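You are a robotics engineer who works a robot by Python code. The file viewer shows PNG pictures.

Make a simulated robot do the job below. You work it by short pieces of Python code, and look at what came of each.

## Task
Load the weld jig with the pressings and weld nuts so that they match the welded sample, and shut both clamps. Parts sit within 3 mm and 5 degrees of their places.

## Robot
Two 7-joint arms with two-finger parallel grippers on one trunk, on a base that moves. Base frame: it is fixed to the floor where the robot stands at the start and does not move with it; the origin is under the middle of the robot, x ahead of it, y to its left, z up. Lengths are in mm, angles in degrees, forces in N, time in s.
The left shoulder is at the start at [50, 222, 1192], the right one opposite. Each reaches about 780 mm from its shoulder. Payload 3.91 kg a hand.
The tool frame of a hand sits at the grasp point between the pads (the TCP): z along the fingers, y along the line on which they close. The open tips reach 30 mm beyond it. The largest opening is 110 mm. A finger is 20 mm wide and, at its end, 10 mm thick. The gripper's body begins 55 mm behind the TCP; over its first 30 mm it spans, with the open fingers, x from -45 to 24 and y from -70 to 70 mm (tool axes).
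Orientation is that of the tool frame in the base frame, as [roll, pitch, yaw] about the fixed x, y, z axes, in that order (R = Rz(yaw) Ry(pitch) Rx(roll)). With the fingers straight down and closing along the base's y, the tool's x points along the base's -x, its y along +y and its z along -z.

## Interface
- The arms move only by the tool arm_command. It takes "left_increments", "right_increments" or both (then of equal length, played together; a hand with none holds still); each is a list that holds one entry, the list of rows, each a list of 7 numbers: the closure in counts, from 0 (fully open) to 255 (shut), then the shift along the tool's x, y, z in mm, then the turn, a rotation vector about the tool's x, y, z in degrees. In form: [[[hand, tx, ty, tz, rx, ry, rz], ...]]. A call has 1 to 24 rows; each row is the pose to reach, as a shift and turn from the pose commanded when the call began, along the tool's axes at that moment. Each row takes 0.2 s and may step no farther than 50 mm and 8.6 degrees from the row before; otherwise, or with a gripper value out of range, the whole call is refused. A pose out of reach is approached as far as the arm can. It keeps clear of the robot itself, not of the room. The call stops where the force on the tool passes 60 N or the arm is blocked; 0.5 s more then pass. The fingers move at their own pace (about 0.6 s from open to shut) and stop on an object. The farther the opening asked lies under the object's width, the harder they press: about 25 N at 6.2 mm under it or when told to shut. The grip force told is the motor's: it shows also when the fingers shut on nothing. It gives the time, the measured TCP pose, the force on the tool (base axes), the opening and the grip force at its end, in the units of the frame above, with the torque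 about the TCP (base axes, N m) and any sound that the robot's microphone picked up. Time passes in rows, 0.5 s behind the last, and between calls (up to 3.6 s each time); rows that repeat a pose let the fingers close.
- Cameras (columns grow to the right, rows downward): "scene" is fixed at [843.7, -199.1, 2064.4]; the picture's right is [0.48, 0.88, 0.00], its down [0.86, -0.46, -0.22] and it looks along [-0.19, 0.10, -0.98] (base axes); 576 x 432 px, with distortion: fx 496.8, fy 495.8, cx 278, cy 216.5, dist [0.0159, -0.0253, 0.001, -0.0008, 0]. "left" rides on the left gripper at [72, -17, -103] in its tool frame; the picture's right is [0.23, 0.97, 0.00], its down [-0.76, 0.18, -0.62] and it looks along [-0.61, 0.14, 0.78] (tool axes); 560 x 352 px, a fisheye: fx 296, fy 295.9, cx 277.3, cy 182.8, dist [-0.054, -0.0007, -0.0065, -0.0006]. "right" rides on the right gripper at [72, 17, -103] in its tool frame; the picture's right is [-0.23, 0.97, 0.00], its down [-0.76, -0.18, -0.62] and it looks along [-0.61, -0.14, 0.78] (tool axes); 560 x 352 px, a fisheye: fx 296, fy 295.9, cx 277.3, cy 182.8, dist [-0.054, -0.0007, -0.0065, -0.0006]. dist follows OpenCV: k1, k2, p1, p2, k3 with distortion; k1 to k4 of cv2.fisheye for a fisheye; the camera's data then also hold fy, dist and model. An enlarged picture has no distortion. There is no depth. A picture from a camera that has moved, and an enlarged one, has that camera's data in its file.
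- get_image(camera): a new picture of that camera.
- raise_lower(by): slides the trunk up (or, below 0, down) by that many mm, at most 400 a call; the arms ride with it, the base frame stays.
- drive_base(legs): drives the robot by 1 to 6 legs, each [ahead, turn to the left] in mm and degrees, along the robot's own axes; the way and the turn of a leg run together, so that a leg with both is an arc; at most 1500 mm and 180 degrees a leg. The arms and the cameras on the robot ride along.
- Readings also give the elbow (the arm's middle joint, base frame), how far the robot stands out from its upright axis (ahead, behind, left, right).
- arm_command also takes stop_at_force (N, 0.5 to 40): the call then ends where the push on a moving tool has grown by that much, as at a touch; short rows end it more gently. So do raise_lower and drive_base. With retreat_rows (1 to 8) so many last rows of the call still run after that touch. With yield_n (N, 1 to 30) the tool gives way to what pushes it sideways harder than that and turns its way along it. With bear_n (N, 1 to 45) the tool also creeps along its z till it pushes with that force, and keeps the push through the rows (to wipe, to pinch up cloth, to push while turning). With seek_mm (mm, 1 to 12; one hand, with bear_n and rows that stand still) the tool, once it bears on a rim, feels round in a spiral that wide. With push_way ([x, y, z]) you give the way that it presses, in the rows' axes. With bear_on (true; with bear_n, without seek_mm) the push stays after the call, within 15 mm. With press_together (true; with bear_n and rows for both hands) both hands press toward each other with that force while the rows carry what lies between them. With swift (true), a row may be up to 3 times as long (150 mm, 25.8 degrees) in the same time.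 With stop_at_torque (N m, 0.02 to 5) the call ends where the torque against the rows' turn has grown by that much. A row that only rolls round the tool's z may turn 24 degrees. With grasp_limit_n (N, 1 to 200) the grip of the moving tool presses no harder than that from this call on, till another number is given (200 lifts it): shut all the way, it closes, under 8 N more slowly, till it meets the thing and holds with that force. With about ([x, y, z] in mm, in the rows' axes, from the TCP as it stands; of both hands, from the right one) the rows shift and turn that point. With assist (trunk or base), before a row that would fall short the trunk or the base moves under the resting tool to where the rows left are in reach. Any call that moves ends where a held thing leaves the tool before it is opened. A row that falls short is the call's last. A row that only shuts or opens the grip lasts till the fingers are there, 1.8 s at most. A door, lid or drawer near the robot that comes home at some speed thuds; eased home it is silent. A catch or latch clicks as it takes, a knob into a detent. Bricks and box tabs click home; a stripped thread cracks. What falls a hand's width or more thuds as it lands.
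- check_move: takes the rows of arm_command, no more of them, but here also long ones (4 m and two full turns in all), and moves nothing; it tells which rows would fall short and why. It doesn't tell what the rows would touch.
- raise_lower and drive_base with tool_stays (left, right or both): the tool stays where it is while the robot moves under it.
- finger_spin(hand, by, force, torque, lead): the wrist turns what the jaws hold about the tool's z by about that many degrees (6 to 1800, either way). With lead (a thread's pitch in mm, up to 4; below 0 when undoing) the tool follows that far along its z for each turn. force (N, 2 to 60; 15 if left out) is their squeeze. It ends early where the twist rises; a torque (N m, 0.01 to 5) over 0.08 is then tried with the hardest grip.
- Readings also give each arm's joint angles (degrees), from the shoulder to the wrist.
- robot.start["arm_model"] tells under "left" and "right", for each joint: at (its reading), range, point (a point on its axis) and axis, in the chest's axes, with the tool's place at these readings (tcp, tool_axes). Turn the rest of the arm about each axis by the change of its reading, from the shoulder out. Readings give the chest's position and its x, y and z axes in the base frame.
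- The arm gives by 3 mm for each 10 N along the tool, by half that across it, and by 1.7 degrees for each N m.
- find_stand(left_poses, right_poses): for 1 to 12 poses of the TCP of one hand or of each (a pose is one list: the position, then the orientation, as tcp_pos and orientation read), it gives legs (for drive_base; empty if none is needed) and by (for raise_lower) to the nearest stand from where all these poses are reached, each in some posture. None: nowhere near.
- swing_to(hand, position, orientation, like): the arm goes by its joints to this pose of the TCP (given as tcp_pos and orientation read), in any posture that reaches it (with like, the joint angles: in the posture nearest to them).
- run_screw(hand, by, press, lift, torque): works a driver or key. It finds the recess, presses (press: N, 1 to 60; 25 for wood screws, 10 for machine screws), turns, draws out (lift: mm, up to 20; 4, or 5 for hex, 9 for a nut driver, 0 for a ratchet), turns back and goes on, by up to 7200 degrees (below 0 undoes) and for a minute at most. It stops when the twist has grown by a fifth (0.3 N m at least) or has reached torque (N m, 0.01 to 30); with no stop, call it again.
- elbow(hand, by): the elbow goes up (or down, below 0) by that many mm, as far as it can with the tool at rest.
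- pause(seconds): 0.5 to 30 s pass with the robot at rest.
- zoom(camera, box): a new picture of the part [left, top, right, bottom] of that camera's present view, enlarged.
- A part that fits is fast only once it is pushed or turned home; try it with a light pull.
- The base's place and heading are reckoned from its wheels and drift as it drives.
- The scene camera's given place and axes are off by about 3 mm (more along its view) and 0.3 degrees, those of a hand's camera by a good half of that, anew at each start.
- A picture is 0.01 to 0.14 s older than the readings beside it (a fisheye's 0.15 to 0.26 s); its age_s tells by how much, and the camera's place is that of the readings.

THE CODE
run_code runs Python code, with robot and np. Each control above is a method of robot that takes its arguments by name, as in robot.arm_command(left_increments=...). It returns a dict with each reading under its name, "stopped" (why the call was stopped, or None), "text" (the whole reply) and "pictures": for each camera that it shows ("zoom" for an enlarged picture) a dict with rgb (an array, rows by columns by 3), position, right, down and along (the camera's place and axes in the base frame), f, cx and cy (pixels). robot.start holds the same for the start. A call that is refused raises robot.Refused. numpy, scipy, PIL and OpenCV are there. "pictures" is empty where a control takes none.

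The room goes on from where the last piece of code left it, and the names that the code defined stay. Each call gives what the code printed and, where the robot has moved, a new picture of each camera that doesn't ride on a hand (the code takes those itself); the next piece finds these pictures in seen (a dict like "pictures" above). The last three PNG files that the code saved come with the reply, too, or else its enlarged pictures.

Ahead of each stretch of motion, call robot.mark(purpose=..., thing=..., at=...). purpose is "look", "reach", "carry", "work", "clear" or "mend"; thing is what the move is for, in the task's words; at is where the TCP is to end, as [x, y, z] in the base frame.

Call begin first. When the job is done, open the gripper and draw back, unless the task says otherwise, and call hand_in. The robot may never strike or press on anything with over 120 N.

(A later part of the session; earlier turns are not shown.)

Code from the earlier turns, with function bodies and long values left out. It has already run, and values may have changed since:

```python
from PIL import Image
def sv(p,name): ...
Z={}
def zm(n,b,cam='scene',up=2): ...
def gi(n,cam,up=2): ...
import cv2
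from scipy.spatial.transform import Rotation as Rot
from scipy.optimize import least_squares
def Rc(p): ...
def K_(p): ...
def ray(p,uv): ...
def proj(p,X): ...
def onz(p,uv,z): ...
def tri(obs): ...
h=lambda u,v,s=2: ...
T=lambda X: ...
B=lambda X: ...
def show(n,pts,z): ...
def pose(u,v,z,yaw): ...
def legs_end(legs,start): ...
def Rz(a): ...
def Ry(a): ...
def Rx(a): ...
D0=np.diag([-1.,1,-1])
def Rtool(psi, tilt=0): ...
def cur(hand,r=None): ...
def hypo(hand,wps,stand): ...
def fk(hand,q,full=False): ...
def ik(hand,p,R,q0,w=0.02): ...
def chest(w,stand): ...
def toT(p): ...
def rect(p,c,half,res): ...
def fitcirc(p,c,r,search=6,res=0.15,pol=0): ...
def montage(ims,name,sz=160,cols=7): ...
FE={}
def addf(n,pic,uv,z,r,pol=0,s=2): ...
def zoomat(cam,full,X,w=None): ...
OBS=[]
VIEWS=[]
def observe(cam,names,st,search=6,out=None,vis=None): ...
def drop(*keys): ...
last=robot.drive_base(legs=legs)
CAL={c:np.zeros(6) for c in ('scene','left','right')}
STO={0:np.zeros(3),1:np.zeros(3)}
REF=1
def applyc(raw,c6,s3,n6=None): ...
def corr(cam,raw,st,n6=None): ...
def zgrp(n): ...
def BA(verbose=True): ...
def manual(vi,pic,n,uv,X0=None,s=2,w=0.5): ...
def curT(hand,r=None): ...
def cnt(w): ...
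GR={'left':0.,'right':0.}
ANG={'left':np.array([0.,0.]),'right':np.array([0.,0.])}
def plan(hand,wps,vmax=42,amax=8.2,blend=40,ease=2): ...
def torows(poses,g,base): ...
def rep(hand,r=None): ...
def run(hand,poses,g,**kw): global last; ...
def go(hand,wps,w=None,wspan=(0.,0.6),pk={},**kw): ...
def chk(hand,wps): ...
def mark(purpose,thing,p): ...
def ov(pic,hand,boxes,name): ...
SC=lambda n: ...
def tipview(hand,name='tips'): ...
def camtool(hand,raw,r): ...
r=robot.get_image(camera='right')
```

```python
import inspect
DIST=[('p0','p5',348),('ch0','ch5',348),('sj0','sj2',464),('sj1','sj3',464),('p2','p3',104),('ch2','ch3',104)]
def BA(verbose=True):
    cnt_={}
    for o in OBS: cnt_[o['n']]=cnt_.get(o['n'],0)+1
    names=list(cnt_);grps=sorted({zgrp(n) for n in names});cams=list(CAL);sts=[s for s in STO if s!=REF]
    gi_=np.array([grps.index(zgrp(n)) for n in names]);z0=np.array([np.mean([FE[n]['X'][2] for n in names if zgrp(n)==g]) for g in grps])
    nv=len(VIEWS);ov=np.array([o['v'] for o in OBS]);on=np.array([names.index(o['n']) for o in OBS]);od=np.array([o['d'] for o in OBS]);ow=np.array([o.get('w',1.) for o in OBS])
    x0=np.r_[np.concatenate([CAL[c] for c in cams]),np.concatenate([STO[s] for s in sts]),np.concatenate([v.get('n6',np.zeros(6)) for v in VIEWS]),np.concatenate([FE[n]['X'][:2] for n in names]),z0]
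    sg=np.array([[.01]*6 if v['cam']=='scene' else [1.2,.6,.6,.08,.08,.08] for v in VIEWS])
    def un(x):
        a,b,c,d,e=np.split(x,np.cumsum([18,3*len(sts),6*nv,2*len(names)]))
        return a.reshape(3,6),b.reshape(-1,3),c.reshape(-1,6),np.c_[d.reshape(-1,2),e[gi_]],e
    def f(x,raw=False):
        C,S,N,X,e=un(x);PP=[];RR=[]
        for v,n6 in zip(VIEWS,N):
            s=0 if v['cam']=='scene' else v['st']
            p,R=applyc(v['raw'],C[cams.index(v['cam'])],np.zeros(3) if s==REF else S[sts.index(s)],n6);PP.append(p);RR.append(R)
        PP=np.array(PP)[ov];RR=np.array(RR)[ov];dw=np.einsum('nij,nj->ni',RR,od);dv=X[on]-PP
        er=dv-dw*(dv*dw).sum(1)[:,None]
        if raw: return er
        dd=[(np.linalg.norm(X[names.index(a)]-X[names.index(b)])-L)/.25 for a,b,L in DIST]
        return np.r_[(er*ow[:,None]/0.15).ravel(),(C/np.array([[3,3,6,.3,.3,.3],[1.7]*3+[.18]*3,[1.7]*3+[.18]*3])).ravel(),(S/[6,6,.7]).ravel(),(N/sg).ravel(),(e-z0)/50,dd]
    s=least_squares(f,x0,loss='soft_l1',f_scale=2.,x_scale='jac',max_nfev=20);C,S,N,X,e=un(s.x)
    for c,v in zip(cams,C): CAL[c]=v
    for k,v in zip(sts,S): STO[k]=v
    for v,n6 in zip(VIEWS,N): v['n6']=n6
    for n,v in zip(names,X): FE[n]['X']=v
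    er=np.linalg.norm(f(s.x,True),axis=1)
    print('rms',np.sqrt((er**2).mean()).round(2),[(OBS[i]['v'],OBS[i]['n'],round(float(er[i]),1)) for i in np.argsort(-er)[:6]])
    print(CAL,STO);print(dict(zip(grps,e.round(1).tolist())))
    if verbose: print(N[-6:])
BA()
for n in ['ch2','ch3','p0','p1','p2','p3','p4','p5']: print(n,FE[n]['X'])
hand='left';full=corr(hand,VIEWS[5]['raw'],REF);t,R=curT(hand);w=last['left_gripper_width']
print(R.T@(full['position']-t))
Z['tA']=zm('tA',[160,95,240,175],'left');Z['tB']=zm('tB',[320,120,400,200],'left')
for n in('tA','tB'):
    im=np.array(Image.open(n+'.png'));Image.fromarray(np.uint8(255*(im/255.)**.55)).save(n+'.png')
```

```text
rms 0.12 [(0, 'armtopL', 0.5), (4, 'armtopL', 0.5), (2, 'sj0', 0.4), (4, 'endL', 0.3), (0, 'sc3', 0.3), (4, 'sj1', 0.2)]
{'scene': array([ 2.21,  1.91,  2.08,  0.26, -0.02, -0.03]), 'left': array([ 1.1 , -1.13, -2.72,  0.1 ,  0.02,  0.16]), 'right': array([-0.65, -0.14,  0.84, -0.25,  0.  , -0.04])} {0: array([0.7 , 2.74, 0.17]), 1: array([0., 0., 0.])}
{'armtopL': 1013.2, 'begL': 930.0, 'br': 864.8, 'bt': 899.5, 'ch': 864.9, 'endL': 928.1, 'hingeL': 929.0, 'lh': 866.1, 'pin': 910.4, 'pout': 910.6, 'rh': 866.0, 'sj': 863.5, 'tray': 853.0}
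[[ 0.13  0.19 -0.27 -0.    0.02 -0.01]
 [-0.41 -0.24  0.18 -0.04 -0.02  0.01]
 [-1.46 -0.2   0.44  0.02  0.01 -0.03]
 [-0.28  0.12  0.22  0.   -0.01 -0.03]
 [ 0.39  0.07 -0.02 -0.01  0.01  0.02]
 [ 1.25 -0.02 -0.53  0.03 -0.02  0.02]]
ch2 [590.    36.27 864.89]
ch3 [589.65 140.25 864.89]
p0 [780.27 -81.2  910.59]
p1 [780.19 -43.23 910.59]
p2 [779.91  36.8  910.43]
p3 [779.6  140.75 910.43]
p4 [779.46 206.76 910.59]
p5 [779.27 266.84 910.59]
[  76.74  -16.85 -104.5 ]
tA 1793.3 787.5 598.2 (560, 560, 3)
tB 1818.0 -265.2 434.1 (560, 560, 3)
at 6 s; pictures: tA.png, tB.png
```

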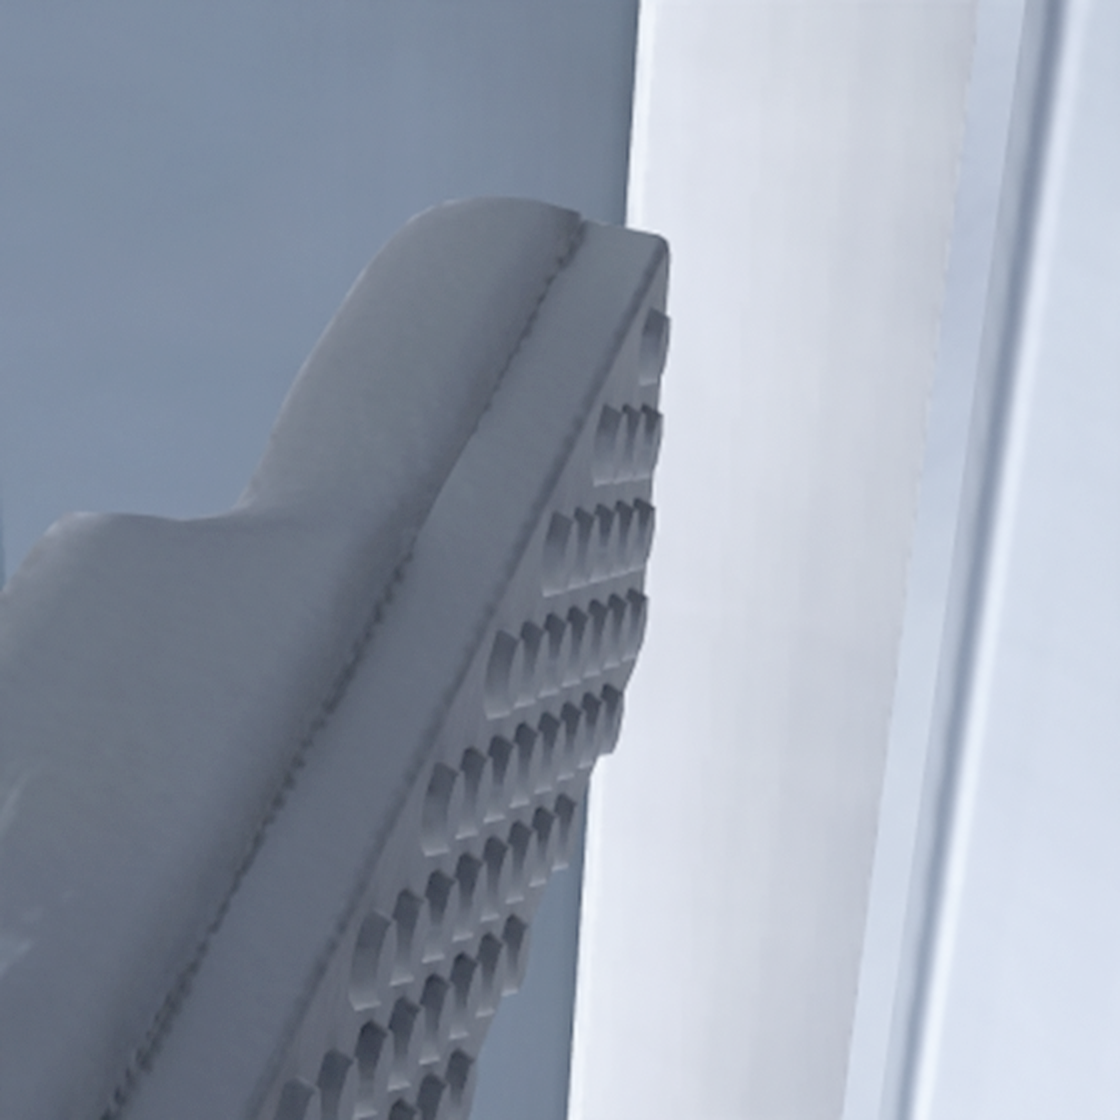

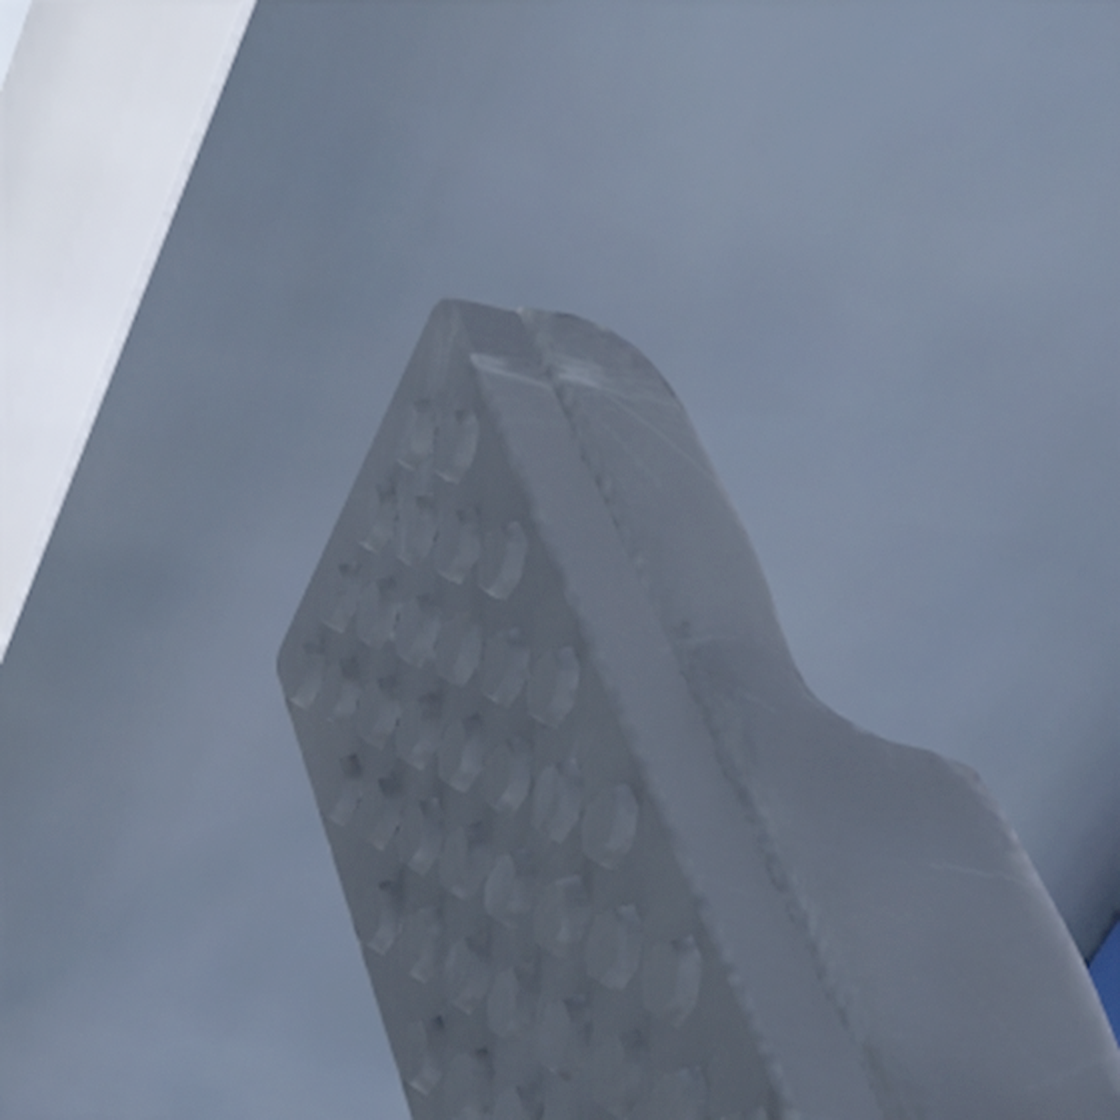

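```python
def dcam(pic,uv,s=2):
    p=Z[pic];return Rc(p).T@ray(p,h(*uv,s))[1]
RCT={};PCT={}
def meanR(Rs): return Rot.from_matrix(np.array(Rs)).mean().as_matrix()
RCT['left']=meanR([camtool('left',VIEWS[1]['raw'],robot.start)[1],camtool('left',VIEWS[5]['raw'],last)[1]])@Rot.from_rotvec(np.radians(CAL['left'][3:])).as_matrix()
RCT['right']=meanR([camtool('right',VIEWS[2]['raw'],robot.start)[1],camtool('right',VIEWS[6]['raw'],last)[1]])@Rot.from_rotvec(np.radians(CAL['right'][3:])).as_matrix()
def solvecam(hand,D,e0=None):
    def f(x):
        r=[]
        for pic,uv,sx,sy,w,wt in D:
            d=RCT[hand]@dcam(pic,uv);X=np.array([sx*9.6,sy*(w/2+x[3]),30])-x[:3];r+=list(wt*(X-d*(X@d)))
        return np.r_[r,(x[3]-0.5)*(1 if e0 is None else 10)]
    s=least_squares(f,[72,0,-103,.5]);print(s.x,np.abs(s.fun).max());return s.x[:3]
PCT['left']=solvecam('left',[('tA',(668,238),1,-1,77.2,1),('tA',(630,672),-1,-1,77.2,.5),('tB',(440,297),1,1,77.2,1),('tB',(274,662),-1,1,77.2,1),('left1',(350,206),1,-1,110.1,.6),('left1',(347,268),-1,-1,110.1,.4),('left1',(760,289),1,1,110.1,.6),('left1',(735,345),-1,1,110.1,.6)])
PCT['right']=solvecam('right',[('right1',(349,279),1,-1,110.1,.6),('right1',(374,333),-1,-1,110.1,.6),('right1',(765,192),1,1,110.1,.6),('right1',(767,252),-1,1,110.1,.4)],1)
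for hand,vi,r in (('left',1,robot.start),('left',5,last),('right',2,robot.start),('right',6,last)): print(hand,camtool(hand,corr(hand,VIEWS[vi]['raw'],REF),r)[0])
def truetcp(vi):
    v=VIEWS[vi];c=corr(v['cam'],v['raw'],v['st'],v.get('n6'));R=Rc(c)@RCT[v['cam']].T;return c['position']-R@PCT[v['cam']],R
print(truetcp(5)[0],curT('left')[0])
```

```text
[  74.23  -17.42 -103.39    0.44] 0.2532596418255011
[  70.83   16.22 -102.86    0.5 ] 0.4786185096335487
left [  76.13  -16.85 -103.02]
left [  76.74  -16.85 -104.5 ]
right [  73.49   16.85 -104.19]
right [  71.27   16.93 -104.83]
[591.72  90.25 945.77] [590.79  87.64 944.7 ]
at 6 s; pictures: none, as the robot has not moved
```

```python
def rel(hand,steps,**kw):
    """steps: (du,dv,dz,width or None[,dyaw]) from the present pose, bench axes"""
    p0,R0=curT(hand);poses=[];g=[];gg=GR[hand]
    for s in steps:
        if len(s)>3 and s[3] is not None: gg=cnt(s[3])
        dR=np.eye(3) if len(s)<5 else (Rz(s[4]) if np.isscalar(s[4]) else Rot.from_rotvec(s[4],degrees=True).as_matrix())
        poses.append((p0+np.array(s[:3],float),dR@R0));g.append(gg)
    return run(hand,poses,g,**kw)
rel('left',[(-1,-.7,-18),(-1.9,-1.4,-40),(-1.9,-1.4,-51),(-1.9,-1.4,-54,70),(-1.9,-1.4,-54,0)])
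gi('l3','left')
observe('left',['ch2','ch3'],1,5);
```

```text
left t 8.0 p [589.85  85.58 890.2 ] rpy [-89.96  -0.1    0.2 ] F [0.25 0.2  0.4 ] M [ 0.    0.17 -0.01] w 57.6 25.1 q [92.0, 16.1, -118.0, 129.8, -106.9, 68.2, -153.9] stop None [344.3, -82.6, -20.2] [343.3, -83.0, 1192.5]
   left joints allow a turn about the tool's z of [20.0, -350.0]
7 ch2 [591.55  35.28 864.89] [ 1.55 -1.  ] 5.48 1.28
7 ch3 [591.21 139.92 864.89] [ 1.56 -0.33] 5.34 1.18
at 8 s; pictures: scene, l3.png, obs_left.png
```

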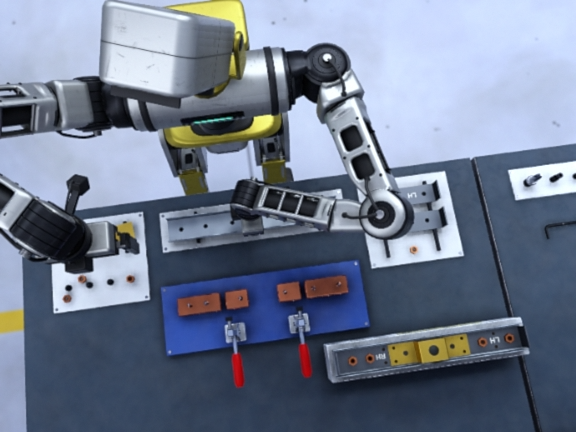

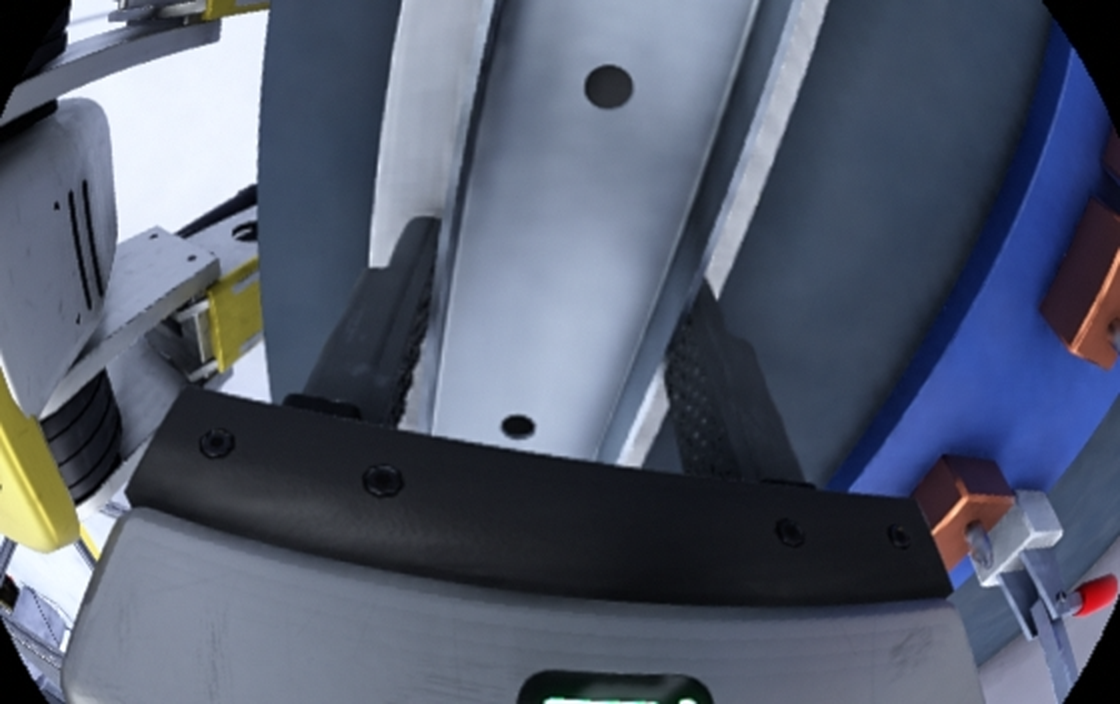

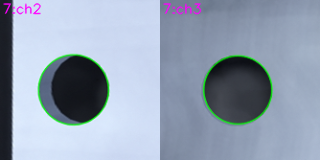

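```python
def unobserve():
    vi=len(VIEWS)-1;OBS[:]=[o for o in OBS if o['v']!=vi];VIEWS.pop()
unobserve()
def handcam(hand):
    q=dict(robot.get_image(camera=hand)['pictures'][hand]);q['position']=D0@PCT[hand];q['right'],q['down'],q['along']=(D0@RCT[hand]).T;return q
def inhand(hand,Xs,r=5.4,pol=1,search=5,name='inhand'):
    full=handcam(hand);ims=[];out=[]
    for X in Xs:
        z=zoomat(hand,full,X);Y,rr,s,v=fitcirc(z,np.array(X,float),r,search,pol=pol);ims.append(('',v));out.append(Y);print('inhand',Y,round(rr,2),round(s,2))
    if name: montage(ims,name,240)
    return np.array(out)
H0=inhand('left',[(-52,0,-26.6),(52,0,-26.6)],name=None)
sc=corr('scene',toT(seen['scene']),0);print([onz(sc,(225,144),z) for z in (950,1000,1050)])
front=onz(sc,(225,144),1050)[0]
assert front<500
mark('carry','channel pressing',(779.8,88.8,917))
go('left',[(590,86,955,-90),(700,88,1076,-55),(735,88,1080,0),(748,88,1075,70),(777,89,1015,90.1),(779.8,89.5,947,90.15)])
gi('l4','left');H1=inhand('left',[(-52,0,-26.6),(52,0,-26.6)],name=None)
zm('hov',[160,230,370,360]);
```

```text
inhand [-52.03   0.06 -26.6 ] 5.34 1.18
inhand [ 52.99   0.54 -26.6 ] 5.51 1.27
[array([418.59,  46.93, 950.  ]), array([ 438.55,   49.91, 1000.  ]), array([ 458.51,   52.9 , 1050.  ])]
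left t 11.2 p [ 734.26   89.24 1079.7 ] rpy [ 5.24 -0.01 -0.1 ] F [-0.62 -0.34 -5.  ] M [ 0.   -0.03 -0.01] w 57.6 25.6 q [116.4, 22.6, -105.3, 105.6, -67.6, 79.6, -97.4] stop None [344.3, -82.6, -20.2] [343.6, -83.0, 1192.1]
   left joints allow a turn about the tool's z of [80.0, -300.0]
left t 14.8 p [779.34  90.57 948.5 ] rpy [89.84  0.2   0.  ] F [ 0.56  0.21 -6.3 ] M [-0.    0.01  0.  ] w 57.6 25.4 q [109.7, 13.9, -125.2, 96.0, -71.1, 59.5, -19.7] stop None [344.3, -82.6, -20.2] [342.4, -83.5, 1190.7]
   left joints allow a turn about the tool's z of [150.0, -200.0]
inhand [-51.85   0.22 -26.6 ] 5.48 1.29
inhand [ 53.12   0.42 -26.6 ] 5.52 1.29
hov 1364.3 323.4 2.0 (435, 576, 3)
at 15 s; pictures: scene, l4.png, hov.png
```

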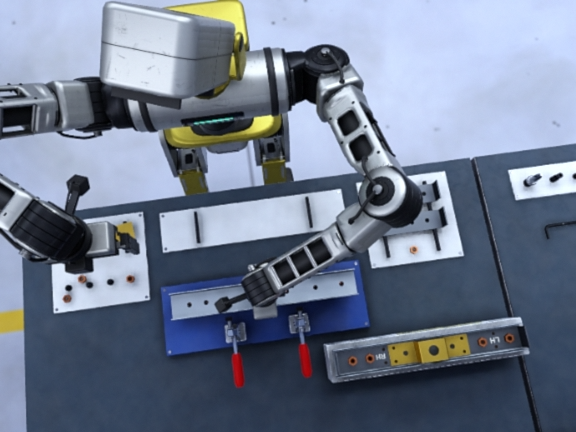

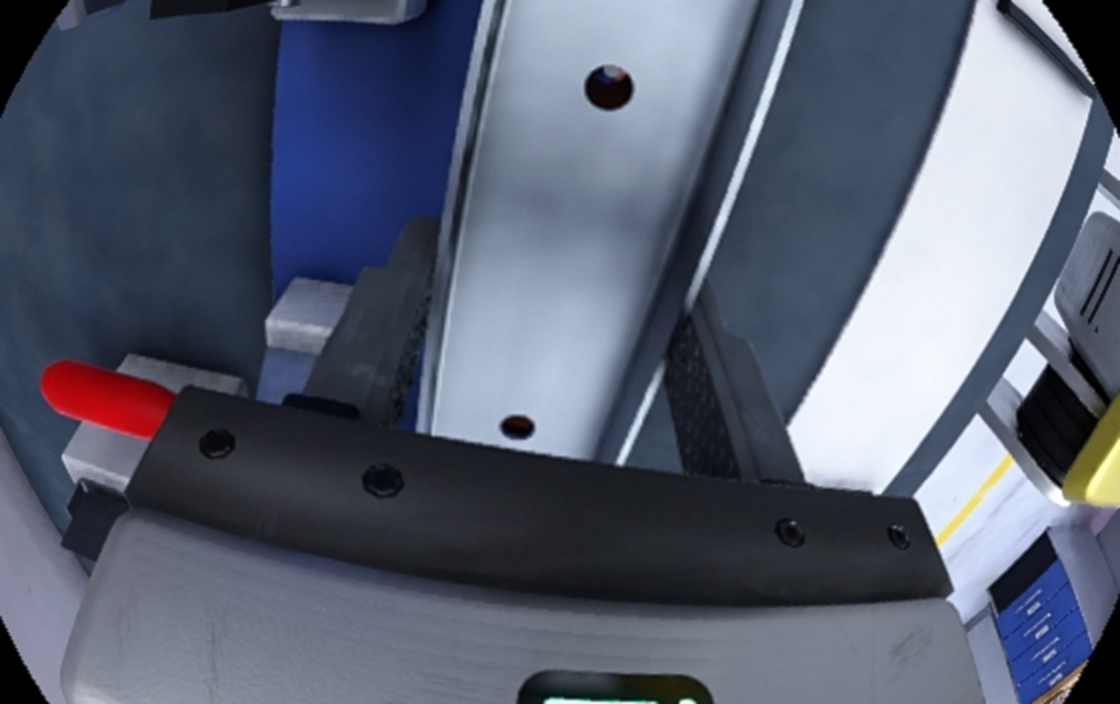

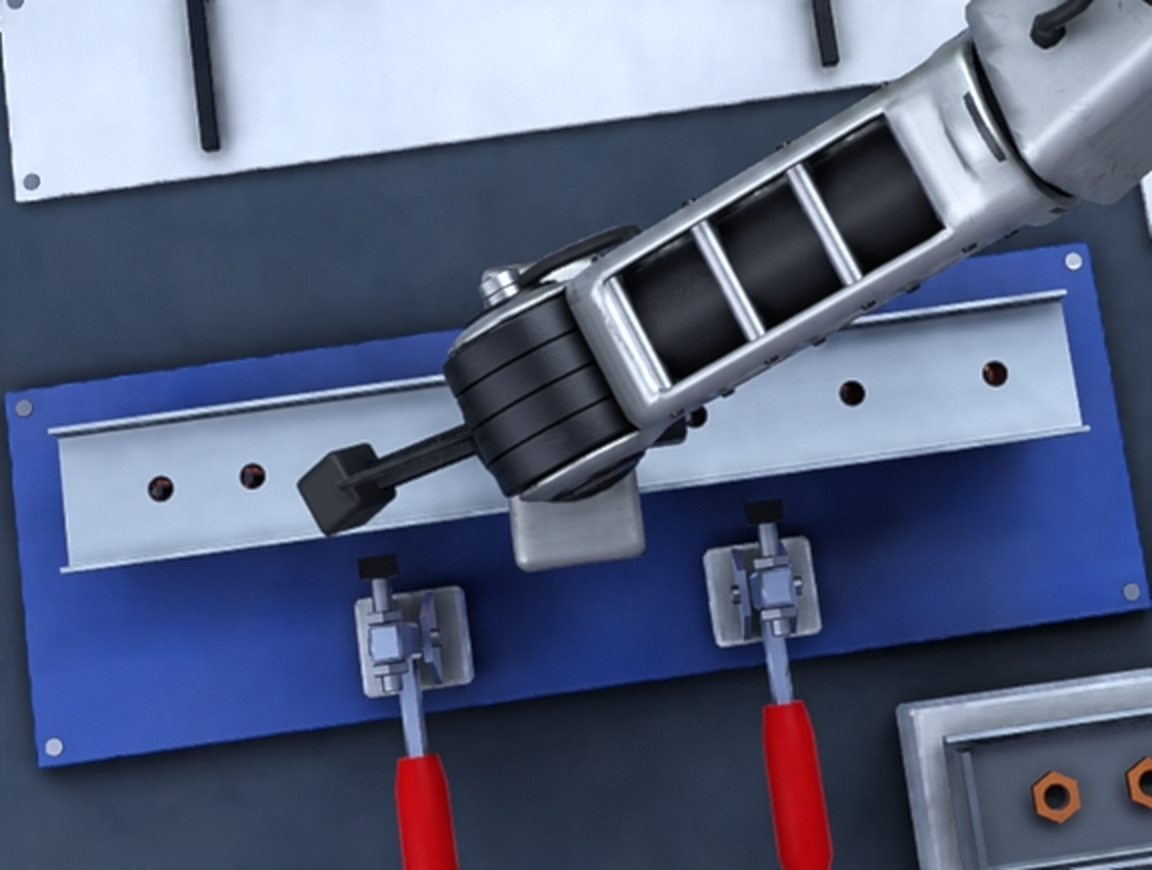

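```python
def scenefit(Xs,r=5.3,pol=1,search=7,name='sfit'):
    full=corr('scene',toT(robot.get_image(camera='scene')['pictures']['scene']),0);ims=[];out=[]
    for X in Xs:
        z=zoomat('scene',full,X);Y,rr,s,v=fitcirc(z,np.array(X,float),r,search,pol=pol);ims.append(('',v));out.append(Y);print('scene',Y,Y-X,round(rr,2),round(s,2))
    if name: montage(ims,name,240)
    return np.array(out)
PIN=np.array([FE[f'p{i}']['X'] for i in range(6)])
SCP=corr('scene',VIEWS[0]['raw'],0)['position']
def atz(X,z): X=np.array(X,float);X[...,2]=z;return X
Y=scenefit(atz(PIN[[0,1,4,5]],922))
k=348/np.linalg.norm(Y[3]-Y[0]);Y2=SCP+(Y-SCP)*k;print(Y2,Y2-PIN[[0,1,4,5]])
zm('hz',[275,14,335,74],'left',1);
```

```text
scene [780.33 -77.89 922.  ] [0.06 3.31 0.  ] 5.27 1.27
scene [780.34 -39.94 922.  ] [0.15 3.29 0.  ] 5.28 1.32
scene [780.26 210.05 922.  ] [0.79 3.29 0.  ] 5.26 1.31
scene [780.3  270.18 922.  ] [1.03 3.34 0.  ] 5.29 1.26
[[780.35 -77.85 922.23]
 [780.36 -39.91 922.23]
 [780.27 210.03 922.23]
 [780.32 270.15 922.23]] [[ 0.08  3.35 11.64]
 [ 0.17  3.32 11.64]
 [ 0.81  3.27 11.64]
 [ 1.05  3.31 11.64]]
hz 1994.6 60.8 1334.6 (560, 560, 3)
at 15 s; pictures: sfit.png, hz.png
```

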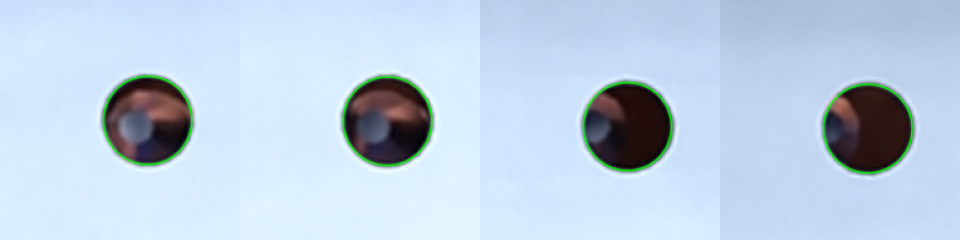

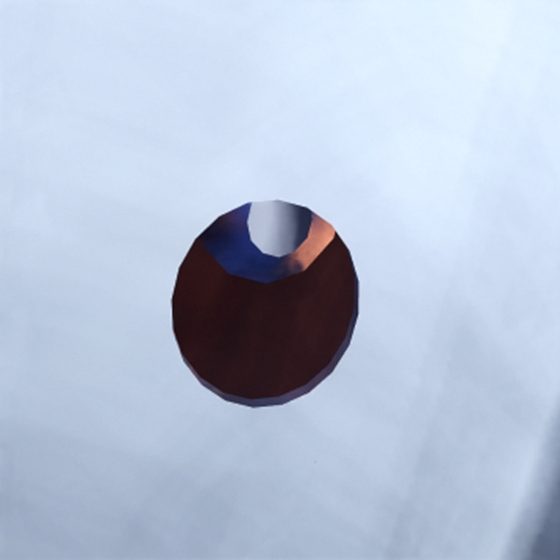

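```python
c4=corr('right',toT(Z['rclamp']),1,VIEWS[4]['n6'])
print(tri([(c4,h(849,60)),(SC('pinsL'),h(963,249))]),tri([(c4,h(379,167)),(SC('pinsL'),h(400,329))]))
rel('left',[(-.55,-3.3,-3,None,.16)]+[(-.55,-3.3,-d,None,.16) for d in (7,12,17,22,26,29,31,33,35,37)],stop_at_force=7)
Y=scenefit(atz(PIN[[0,1,4,5]],890))
k=348/np.linalg.norm(Y[3]-Y[0]);Y2=SCP+(Y-SCP)*k;print(Y2)
gi('l5','left');H1=inhand('left',[(-52,0,-26.6)],name=None)
```

```text
(array([760.  , 287.11, 887.97]), [0.0, 0.0]) (array([760.17, 175.38, 887.07]), [0.2, 0.2])
left t 17.6 p [780.01  86.76 917.5 ] rpy [90.24  0.   -0.  ] F [-0.33  0.3  -5.6 ] M [-0.11 -0.01 -0.03] w 57.6 24.6 q [106.0, 12.0, -127.0, 94.3, -74.2, 56.6, -17.7] stop stopped in row 11 (left hand): the force on the tool changed by as much as was asked; the commanded pose now lies on the row's line, as far along as the tool got [344.3, -82.6, -20.2] [342.3, -83.5, 1190.7]
   left joints allow a turn about the tool's z of [150.0, -200.0]
   stopped in row 11 (left hand) the force on the tool changed by as much as was asked; the commanded pose now lies on the row's line, as far along as the tool got
time: 17.6
left_tcp_pos: [761.2, -191.1, 917.5]
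left_orientation: [180.0, 0.0, -110.2]
left_force: [-0.2, 0.4, -5.6]
left_torque: [-0.11, 0.03, -0.03]
left_gripper_width: 57.6
left_grasp_force: 24.6
left_joint angles: [106.0, 12.0, -127.0, 94.3, -74.2, 56.6, -17.7]
left_elbow: [751.0, 55.6, 1259.0]
right_tcp_pos: [585.6, -404.8, 1229.2]
right_orientation: [179.9, 0.0, 159.8]
right_force: [-1.3, -0.3, -0.8]
right_torque: [0.0, 0.02, 0.0]
right_gripper_width: 110.0
right_grasp_force: 0.0
right_joint angles: [-21.8, 133.3, 52.0, 110.1, 134.7, -93.8, 49.5]
right_elbow: [329.3, -531.7, 1386.9]
left joints allow a turn about the tool's z of: [150.0, -200.0]
trunk travel left (down, up): [-433.0, 49.0]
robot x, y, heading: [344.3, -82.6, -20.2]
stands out: [485.0, 293.0, 334.0, 501.0]
chest position: [342.3, -83.5, 1190.7]
chest axes: [[0.9393, -0.3432, -0.0004], [0.3432, 0.9393, -0.0001], [0.0004, 0.0, 1.0]]
stopped in row 11 (left hand): the force on the tool changed by as much as was asked; the commanded pose now lies on the row's line, as far along as the tool got
scene [780.32 -82.32 890.  ] [ 0.05 -1.11  0.  ] 5.84 0.68
scene [780.19 -44.2  890.  ] [-0.   -0.97  0.  ] 5.72 0.74
scene [778.87 206.57 890.  ] [-0.59 -0.19  0.  ] 5.69 0.68
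scene [778.55 266.67 890.  ] [-0.72 -0.17  0.  ] 5.69 0.69
[[780.55 -81.76 893.32]
 [780.42 -43.75 893.32]
 [779.11 206.31 893.32]
 [778.79 266.23 893.32]]
inhand [-51.75   0.32 -26.6 ] 5.57 0.67
at 18 s; pictures: scene, sfit.png, l5.png
```

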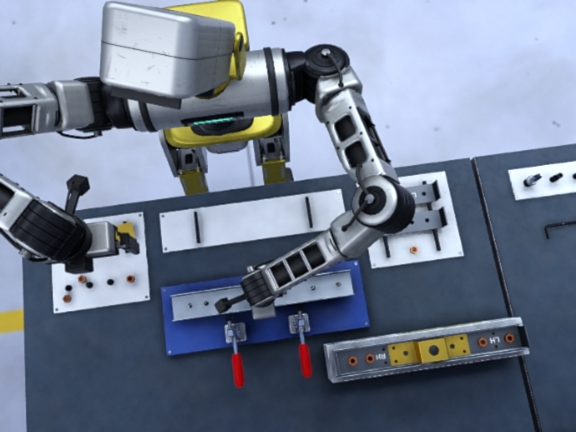

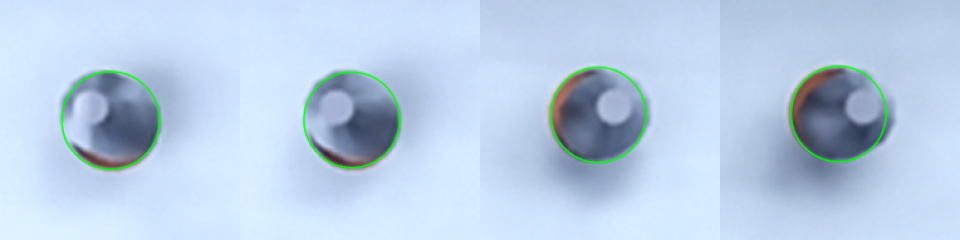

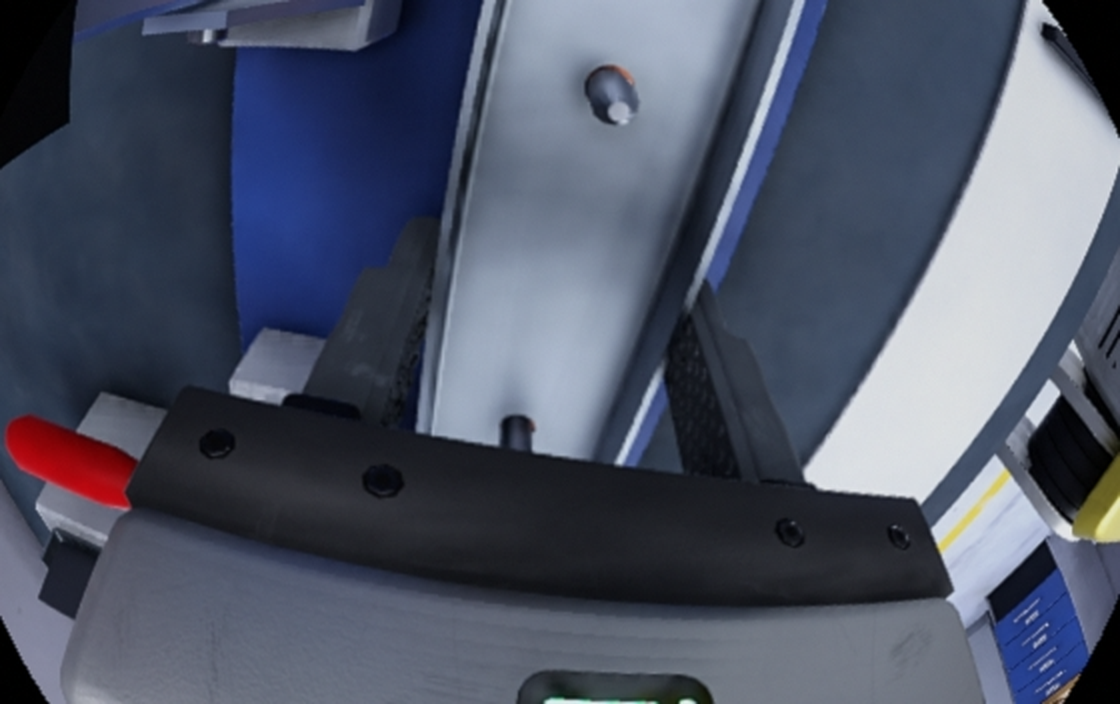

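```python
c1=corr('left',toT(Z['lplates']),0,VIEWS[1]['n6'])
print(tri([(c1,h(846,768)),(SC('trayL'),h(793,116))]))
for n in ('lh0','lh1','lh2','rh0','rh1','rh2'): print(n,FE[n]['X'])
for q in [(784,118),(793,116),(814,261),(823,258),(837,326),(846,325),(868,472),(877,469)]: print(q,onz(SC('trayL'),h(*q),902))
for a,b in (('lh0','lh2'),('rh0','rh2'),('p0','p5'),('br0','br1')):
    d=FE[b]['X']-FE[a]['X'];print(a,np.degrees(np.arctan2(-d[0],d[1])),np.linalg.norm(d))
chk('left',[(780,87,985,90),(690,200,1030,110),(652,546,990,179),(652,546,903,180),(652,546,990,180),(670,200,1030,80),(740,-100,1020,5),(780,-117,990,0),(780,-125,955,0),(780,-125,925,0),(780,-117,1000,0),(670,200,1030,80),(584,544,990,179),(584,544,903,180),(584,544,990,180),(779,294,1000,180),(779,294,925,180)])
```

```text
(array([560.54, 547.21, 898.5 ]), [0.2, 0.2])
lh0 [584.32 392.16 866.09]
lh1 [583.72 458.19 866.09]
lh2 [583.17 518.23 866.09]
rh0 [651.88 394.72 866.01]
rh1 [651.29 474.69 866.01]
rh2 [651.02 512.71 866.01]
(784, 118) [561.6  543.21 902.  ]
(793, 116) [561.35 546.09 902.  ]
(814, 261) [607.61 542.9  902.  ]
(823, 258) [607.05 545.82 902.  ]
(837, 326) [628.66 545.59 902.  ]
(846, 325) [628.72 548.37 902.  ]
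(868, 472) [674.51 545.37 902.  ]
(877, 469) [673.97 548.26 902.  ]
lh0 0.5232031257782198 126.06654141860287
rh0 0.41873271669652296 117.99365906868987
p0 0.16482174032625263 348.04428802644304
br0 7.612680503690282 103.93441140331399
every row is in reach
at 18 s; pictures: scene
```

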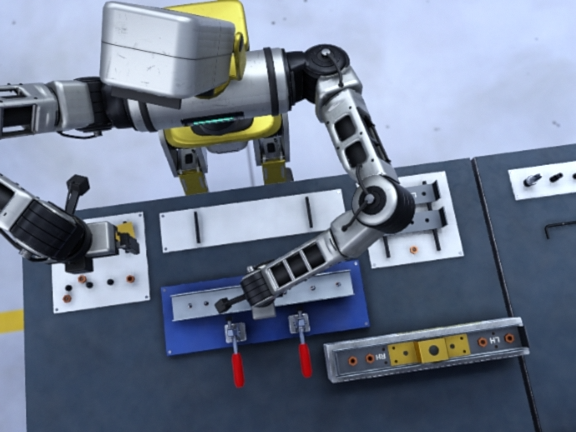

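```python
def release_go(hand,wopen,wps,w=None,wspan=(.35,.8),pk={}):
    poses,a=plan(hand,wps,**pk);n=len(poses)
    g=np.interp((np.arange(n)+1)/n,wspan,[cnt(wopen),cnt(wopen if w is None else w)])
    ok=run(hand,[curT(hand)]+poses,np.r_[cnt(wopen),g]);ANG[hand]=a;return ok
mark('clear','channel pressing',(780,87,917.5))
rel('left',[(0,0,0,72)])
mark('reach','RH end pressing',(650.8,548.2,900))
go('left',[(780,87,985,90),(680,130,1010,100),(651,540,1000,176),(650.8,548.2,945,180.4)],w=28,wspan=(.35,.8),pk=dict(blend=30,vmax=46))
gi('l6','left')
observe('left',['rh0','rh1','rh2','lh0','lh1','lh2','sl0','sl2'],1,5);
zm('hov',[160,230,370,360]);
```

```text
left t 18.5 p [777.53  87.97 915.8 ] rpy [90.24  0.   -0.  ] F [ 0.9   0.44 -0.3 ] M [ 0.03  0.03 -0.01] w 71.7 0.1 q [105.9, 11.9, -127.0, 94.4, -74.3, 56.5, -17.6] stop None [344.3, -82.6, -20.2] [342.1, -83.4, 1190.7]
   left_mean force [0.19, -0.03, -0.69]
   right_mean force [-0.04, -0.15, 0.12]
   left joints allow a turn about the tool's z of [150.0, -200.0]
left t 22.2 p [650.13 548.37 942.5 ] rpy [-179.66    0.     -0.  ] F [-0.71  0.48  0.4 ] M [ 0.04  0.   -0.01] w 28.0 0.1 q [118.3, 101.9, -124.6, 106.5, -97.3, 85.1, 6.7] stop None [344.3, -82.5, -20.2] [342.0, -83.4, 1190.9]
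   left joints allow a turn about the tool's z of [170.0, -160.0]
7 rh0 [653.55 396.89 866.01] [1.67 2.17] 5.35 0.74
7 rh1 [652.64 475.69 866.01] [1.35 1.  ] 5.37 1.01
7 rh2 [652.18 513.11 866.01] [1.16 0.4 ] 5.37 1.02
7 lh0 [587.31 394.59 866.09] [2.99 2.42] 5.34 0.68
7 lh1 [586.42 459.29 866.09] [2.69 1.1 ] 5.27 0.93
7 lh2 [585.37 518.4  866.09] [2.2  0.17] 5.35 1.19
7 sl0 [540.54 368.21 853.05] [3.49 2.23] 3.94 0.89
7 sl2 [534.2  579.16 853.05] [-2.26 -0.74] 3.96 0.27
hov 1364.3 323.4 2.0 (435, 576, 3)
at 22 s; pictures: scene, l6.png, obs_left.png, hov.png
```

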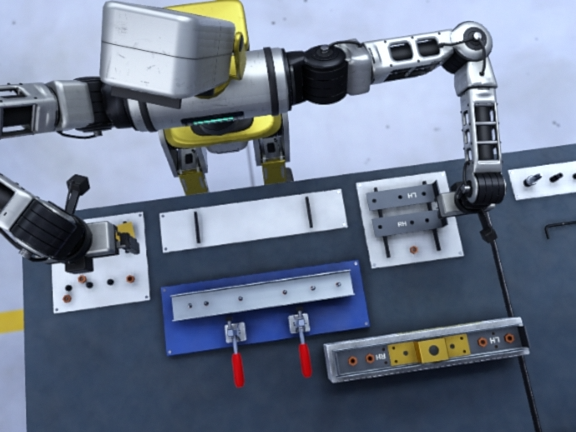

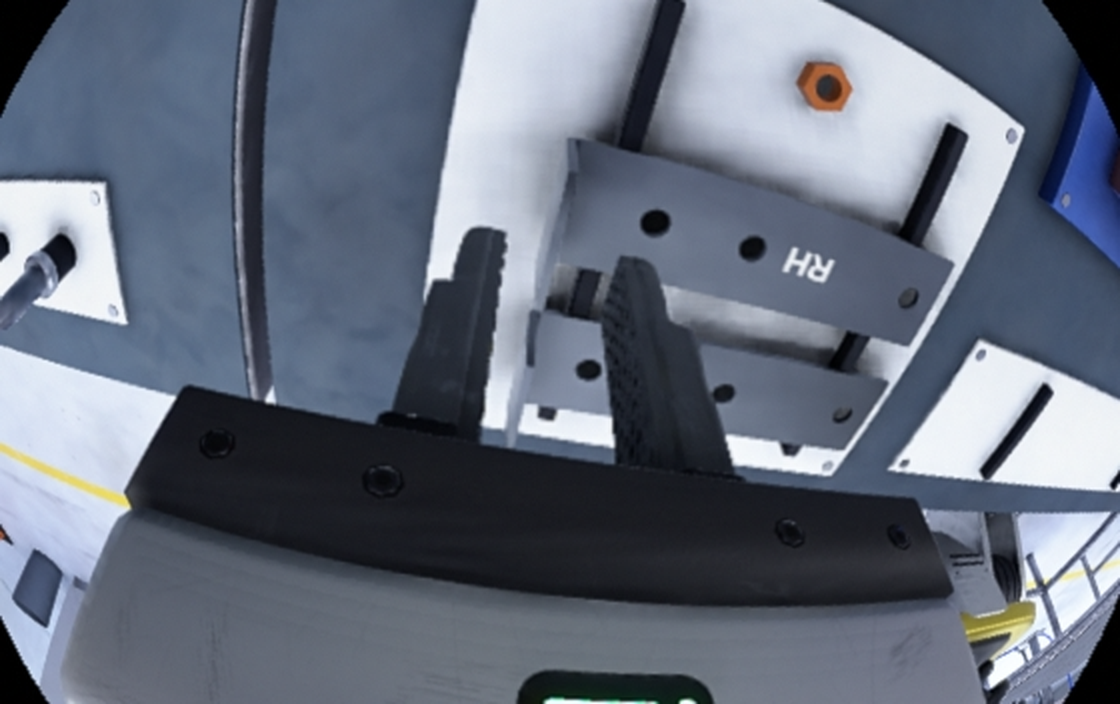

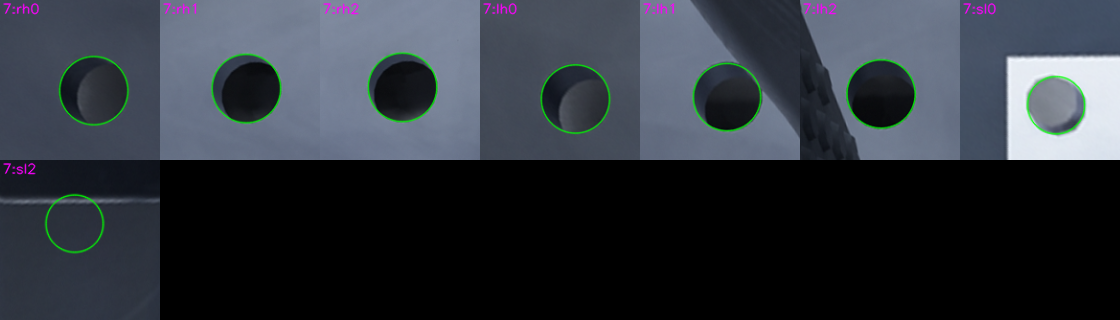

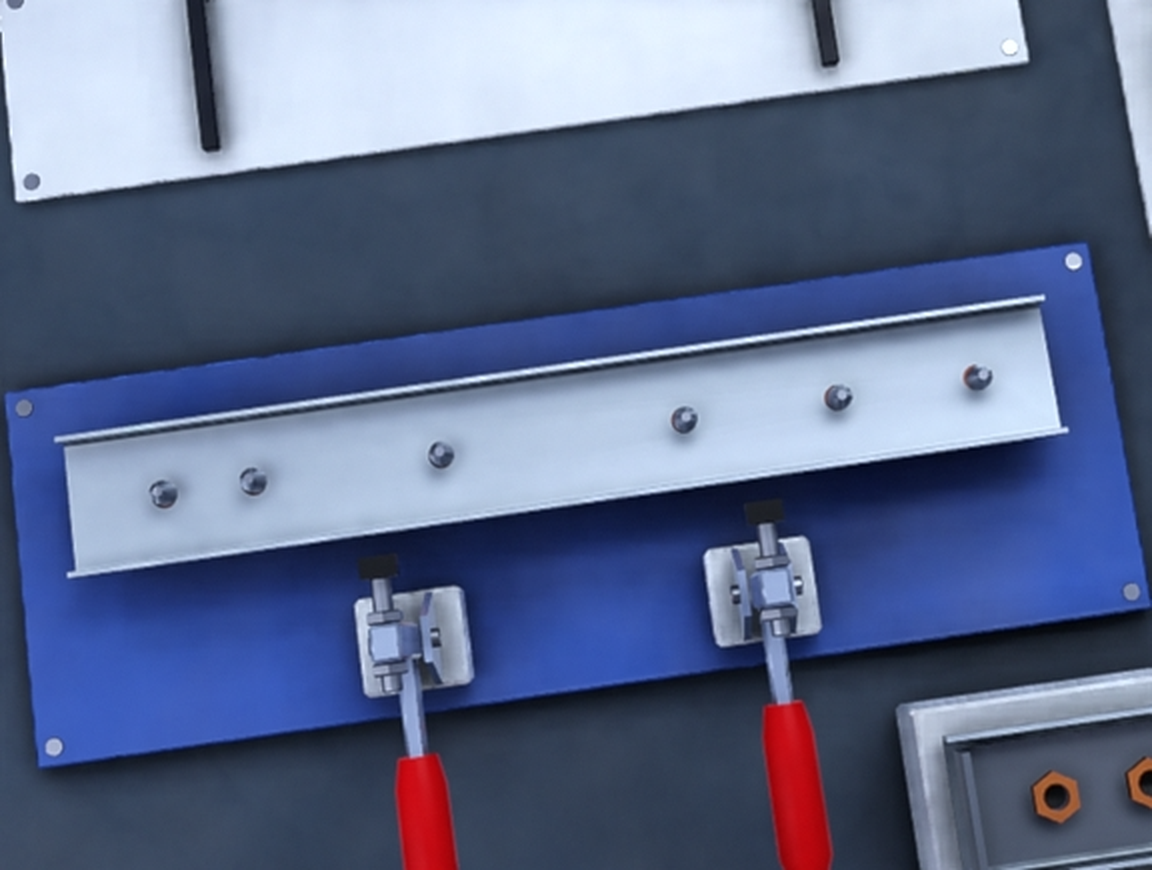

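```python
def fitview(vi=None):
    vi=len(VIEWS)-1 if vi is None else vi;v=VIEWS[vi];O=[o for o in OBS if o['v']==vi]
    def f(n6,raw=False):
        p,R=applyc(v['raw'],CAL[v['cam']],STO[v['st']],n6);r=[]
        for o in O:
            d=R@o['d'];X=FE[o['n']]['X']-p;r.append(X-d*(X@d))
        if raw: return np.linalg.norm(r,axis=1)
        return np.r_[np.ravel(r)/.2,n6/[1.5,1.5,1.5,.1,.1,.1]]
    s=least_squares(f,np.zeros(6),loss='soft_l1',f_scale=1.5);v['n6']=s.x
    print('n6',s.x,dict(zip([o['n'] for o in O],f(s.x,True).round(2).tolist())))
    p,R=truetcp(vi);print('true tcp',p,Rot.from_matrix(R@D0.T).as_euler('zyx',degrees=True));return p,R
unobserve()
FE['nL']=dict(X=onz(SC('trayL'),h(607,668),862),r=5.4,pol=0)
observe('left',['rh0','rh1','rh2','lh0','lh1','lh2','sl0','sl1','sj2','sc3','sc2','nL'],1,5)
observe('scene',['nL'],0,3)
BA();p,R=fitview(7)
```

```text
7 rh0 [653.55 396.89 866.01] [1.67 2.17] 5.35 0.75
7 rh1 [652.64 475.69 866.01] [1.35 1.  ] 5.37 1.01
7 rh2 [652.18 513.11 866.01] [1.16 0.4 ] 5.37 1.03
7 lh0 [587.31 394.58 866.09] [2.99 2.42] 5.34 0.68
7 lh1 [586.42 459.3  866.09] [2.69 1.1 ] 5.27 0.91
7 lh2 [585.37 518.4  866.09] [2.2  0.17] 5.35 1.18
7 sl0 [540.54 368.21 853.05] [3.49 2.23] 3.94 0.89
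7 sl1 [741.74 369.28 853.05] [0.83 2.69] 3.9 0.73
7 sj2 [733.08 323.8  863.46] [0.94 3.15] 3.47 0.6
7 sc3 [633.47 313.39 853.05] [2.27 3.12] 3.94 0.93
7 sc2 [550.91 313.26 853.05] [3.63 3.26] 3.93 0.99
7 nL [718.25 469.66 862.  ] [0.49 2.33] 5.17 0.68
8 nL [717.87 467.59 862.  ] [0.11 0.26] 5.16 0.72
rms 0.12 [(0, 'armtopL', 0.5), (4, 'armtopL', 0.5), (2, 'sj0', 0.4), (4, 'endL', 0.4), (0, 'sc3', 0.3), (4, 'sj1', 0.2)]
{'scene': array([ 2.03,  1.78,  2.12,  0.24, -0.02, -0.02]), 'left': array([ 0.95, -1.02, -2.91,  0.05,  0.02,  0.2 ]), 'right': array([-0.76, -0.13,  0.99, -0.25,  0.01, -0.05])} {0: array([0.6 , 2.79, 0.2 ]), 1: array([0., 0., 0.])}
{'armtopL': 1013.1, 'begL': 929.9, 'br': 864.7, 'bt': 899.4, 'ch': 864.7, 'endL': 928.1, 'hingeL': 928.9, 'lh': 865.8, 'nL': 860.7, 'pin': 910.4, 'pout': 910.5, 'rh': 865.8, 'sj': 863.4, 'tray': 852.9}
[[-1.65 -0.21  0.08 -0.01  0.02  0.03]
 [-0.27  0.11  0.25  0.   -0.02 -0.02]
 [ 0.52  0.06 -0.33  0.    0.01  0.04]
 [ 1.29 -0.03 -0.52  0.03 -0.02  0.04]
 [-0.05  0.04  1.62 -0.08  0.06 -0.13]
 [-0.   -0.    0.   -0.    0.    0.  ]]
n6 [-0.06  0.01  1.72 -0.06  0.06 -0.13] {'rh0': 0.06, 'rh1': 0.07, 'rh2': 0.1, 'lh0': 0.15, 'lh1': 0.1, 'lh2': 0.08, 'sl0': 0.01, 'sl1': 0.13, 'sj2': 0.05, 'sc3': 0.07, 'sc2': 0.05, 'nL': 0.02}
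true tcp [650.31 548.09 945.77] [-179.61    0.04   -0.13]
at 22 s; pictures: obs_left.png, obs_scene.png
```

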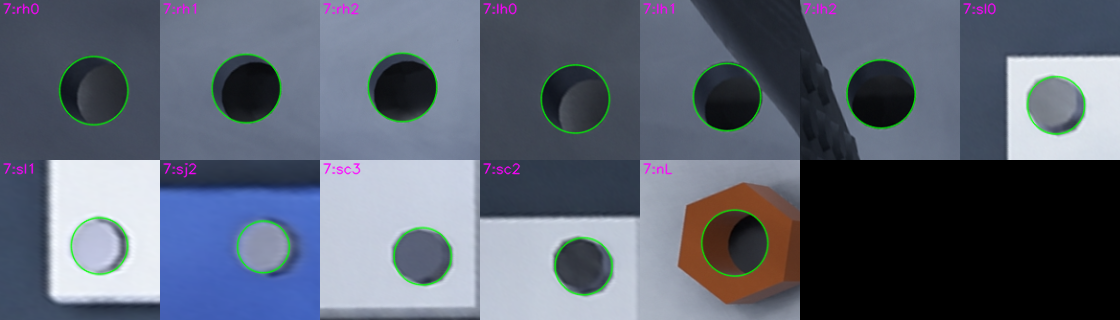

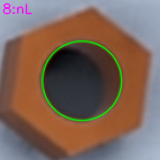

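```python
PIN=np.array([FE[f'p{i}']['X'] for i in range(6)]);SCP=corr('scene',VIEWS[0]['raw'],0)['position']
def unit(v): return v/np.linalg.norm(v)
def yawof(d): return float(np.degrees(np.arctan2(-d[0],d[1])))
def descend_grip(hand,d,dyaw=0.,wpre=None,**kw):
    d=np.array(d,float)
    fr=(.35,.75,.94,1.) if d[2]<-25 else (.5,.88,1.)
    st_=[(*(d[:2]*min(1,f*2.2)),d[2]*f,None,dyaw*min(1,f*2.2)) for f in fr]
    if wpre is not None: st_[-1]=(*d,wpre,dyaw)
    return rel(hand,st_+[(*d,0,dyaw)],**kw)
tg=FE['rh2']['X']+35.5*unit(FE['rh2']['X']-FE['rh0']['X']);tg[2]=900;print(tg,tg-p)
descend_grip('left',tg-p,0,16)
gi('l7','left')
H0=inhand('left',[(0,35.5,-34.2),(0,73.5,-34.2),(0,153.5,-34.2)])
```

```text
[650.56 548.05 900.  ] [  0.25  -0.05 -45.77]
left t 24.3 p [652.48 548.07 897.3 ] rpy [-179.66    0.3    -0.1 ] F [-0.49 -0.4  -0.3 ] M [0.12 0.02 0.01] w 2.9 24.6 q [107.1, 97.8, -125.1, 103.3, -96.3, 73.2, 7.1] stop None [344.3, -82.6, -20.2] [342.0, -83.4, 1191.1]
   left joints allow a turn about the tool's z of [180.0, -160.0]
inhand [  4.03  36.59 -34.2 ] 5.54 1.15
inhand [  4.03  75.19 -34.2 ] 5.53 1.04
inhand [  4.05 156.32 -34.2 ] 5.48 0.51
at 24 s; pictures: scene, l7.png, inhand.png
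```

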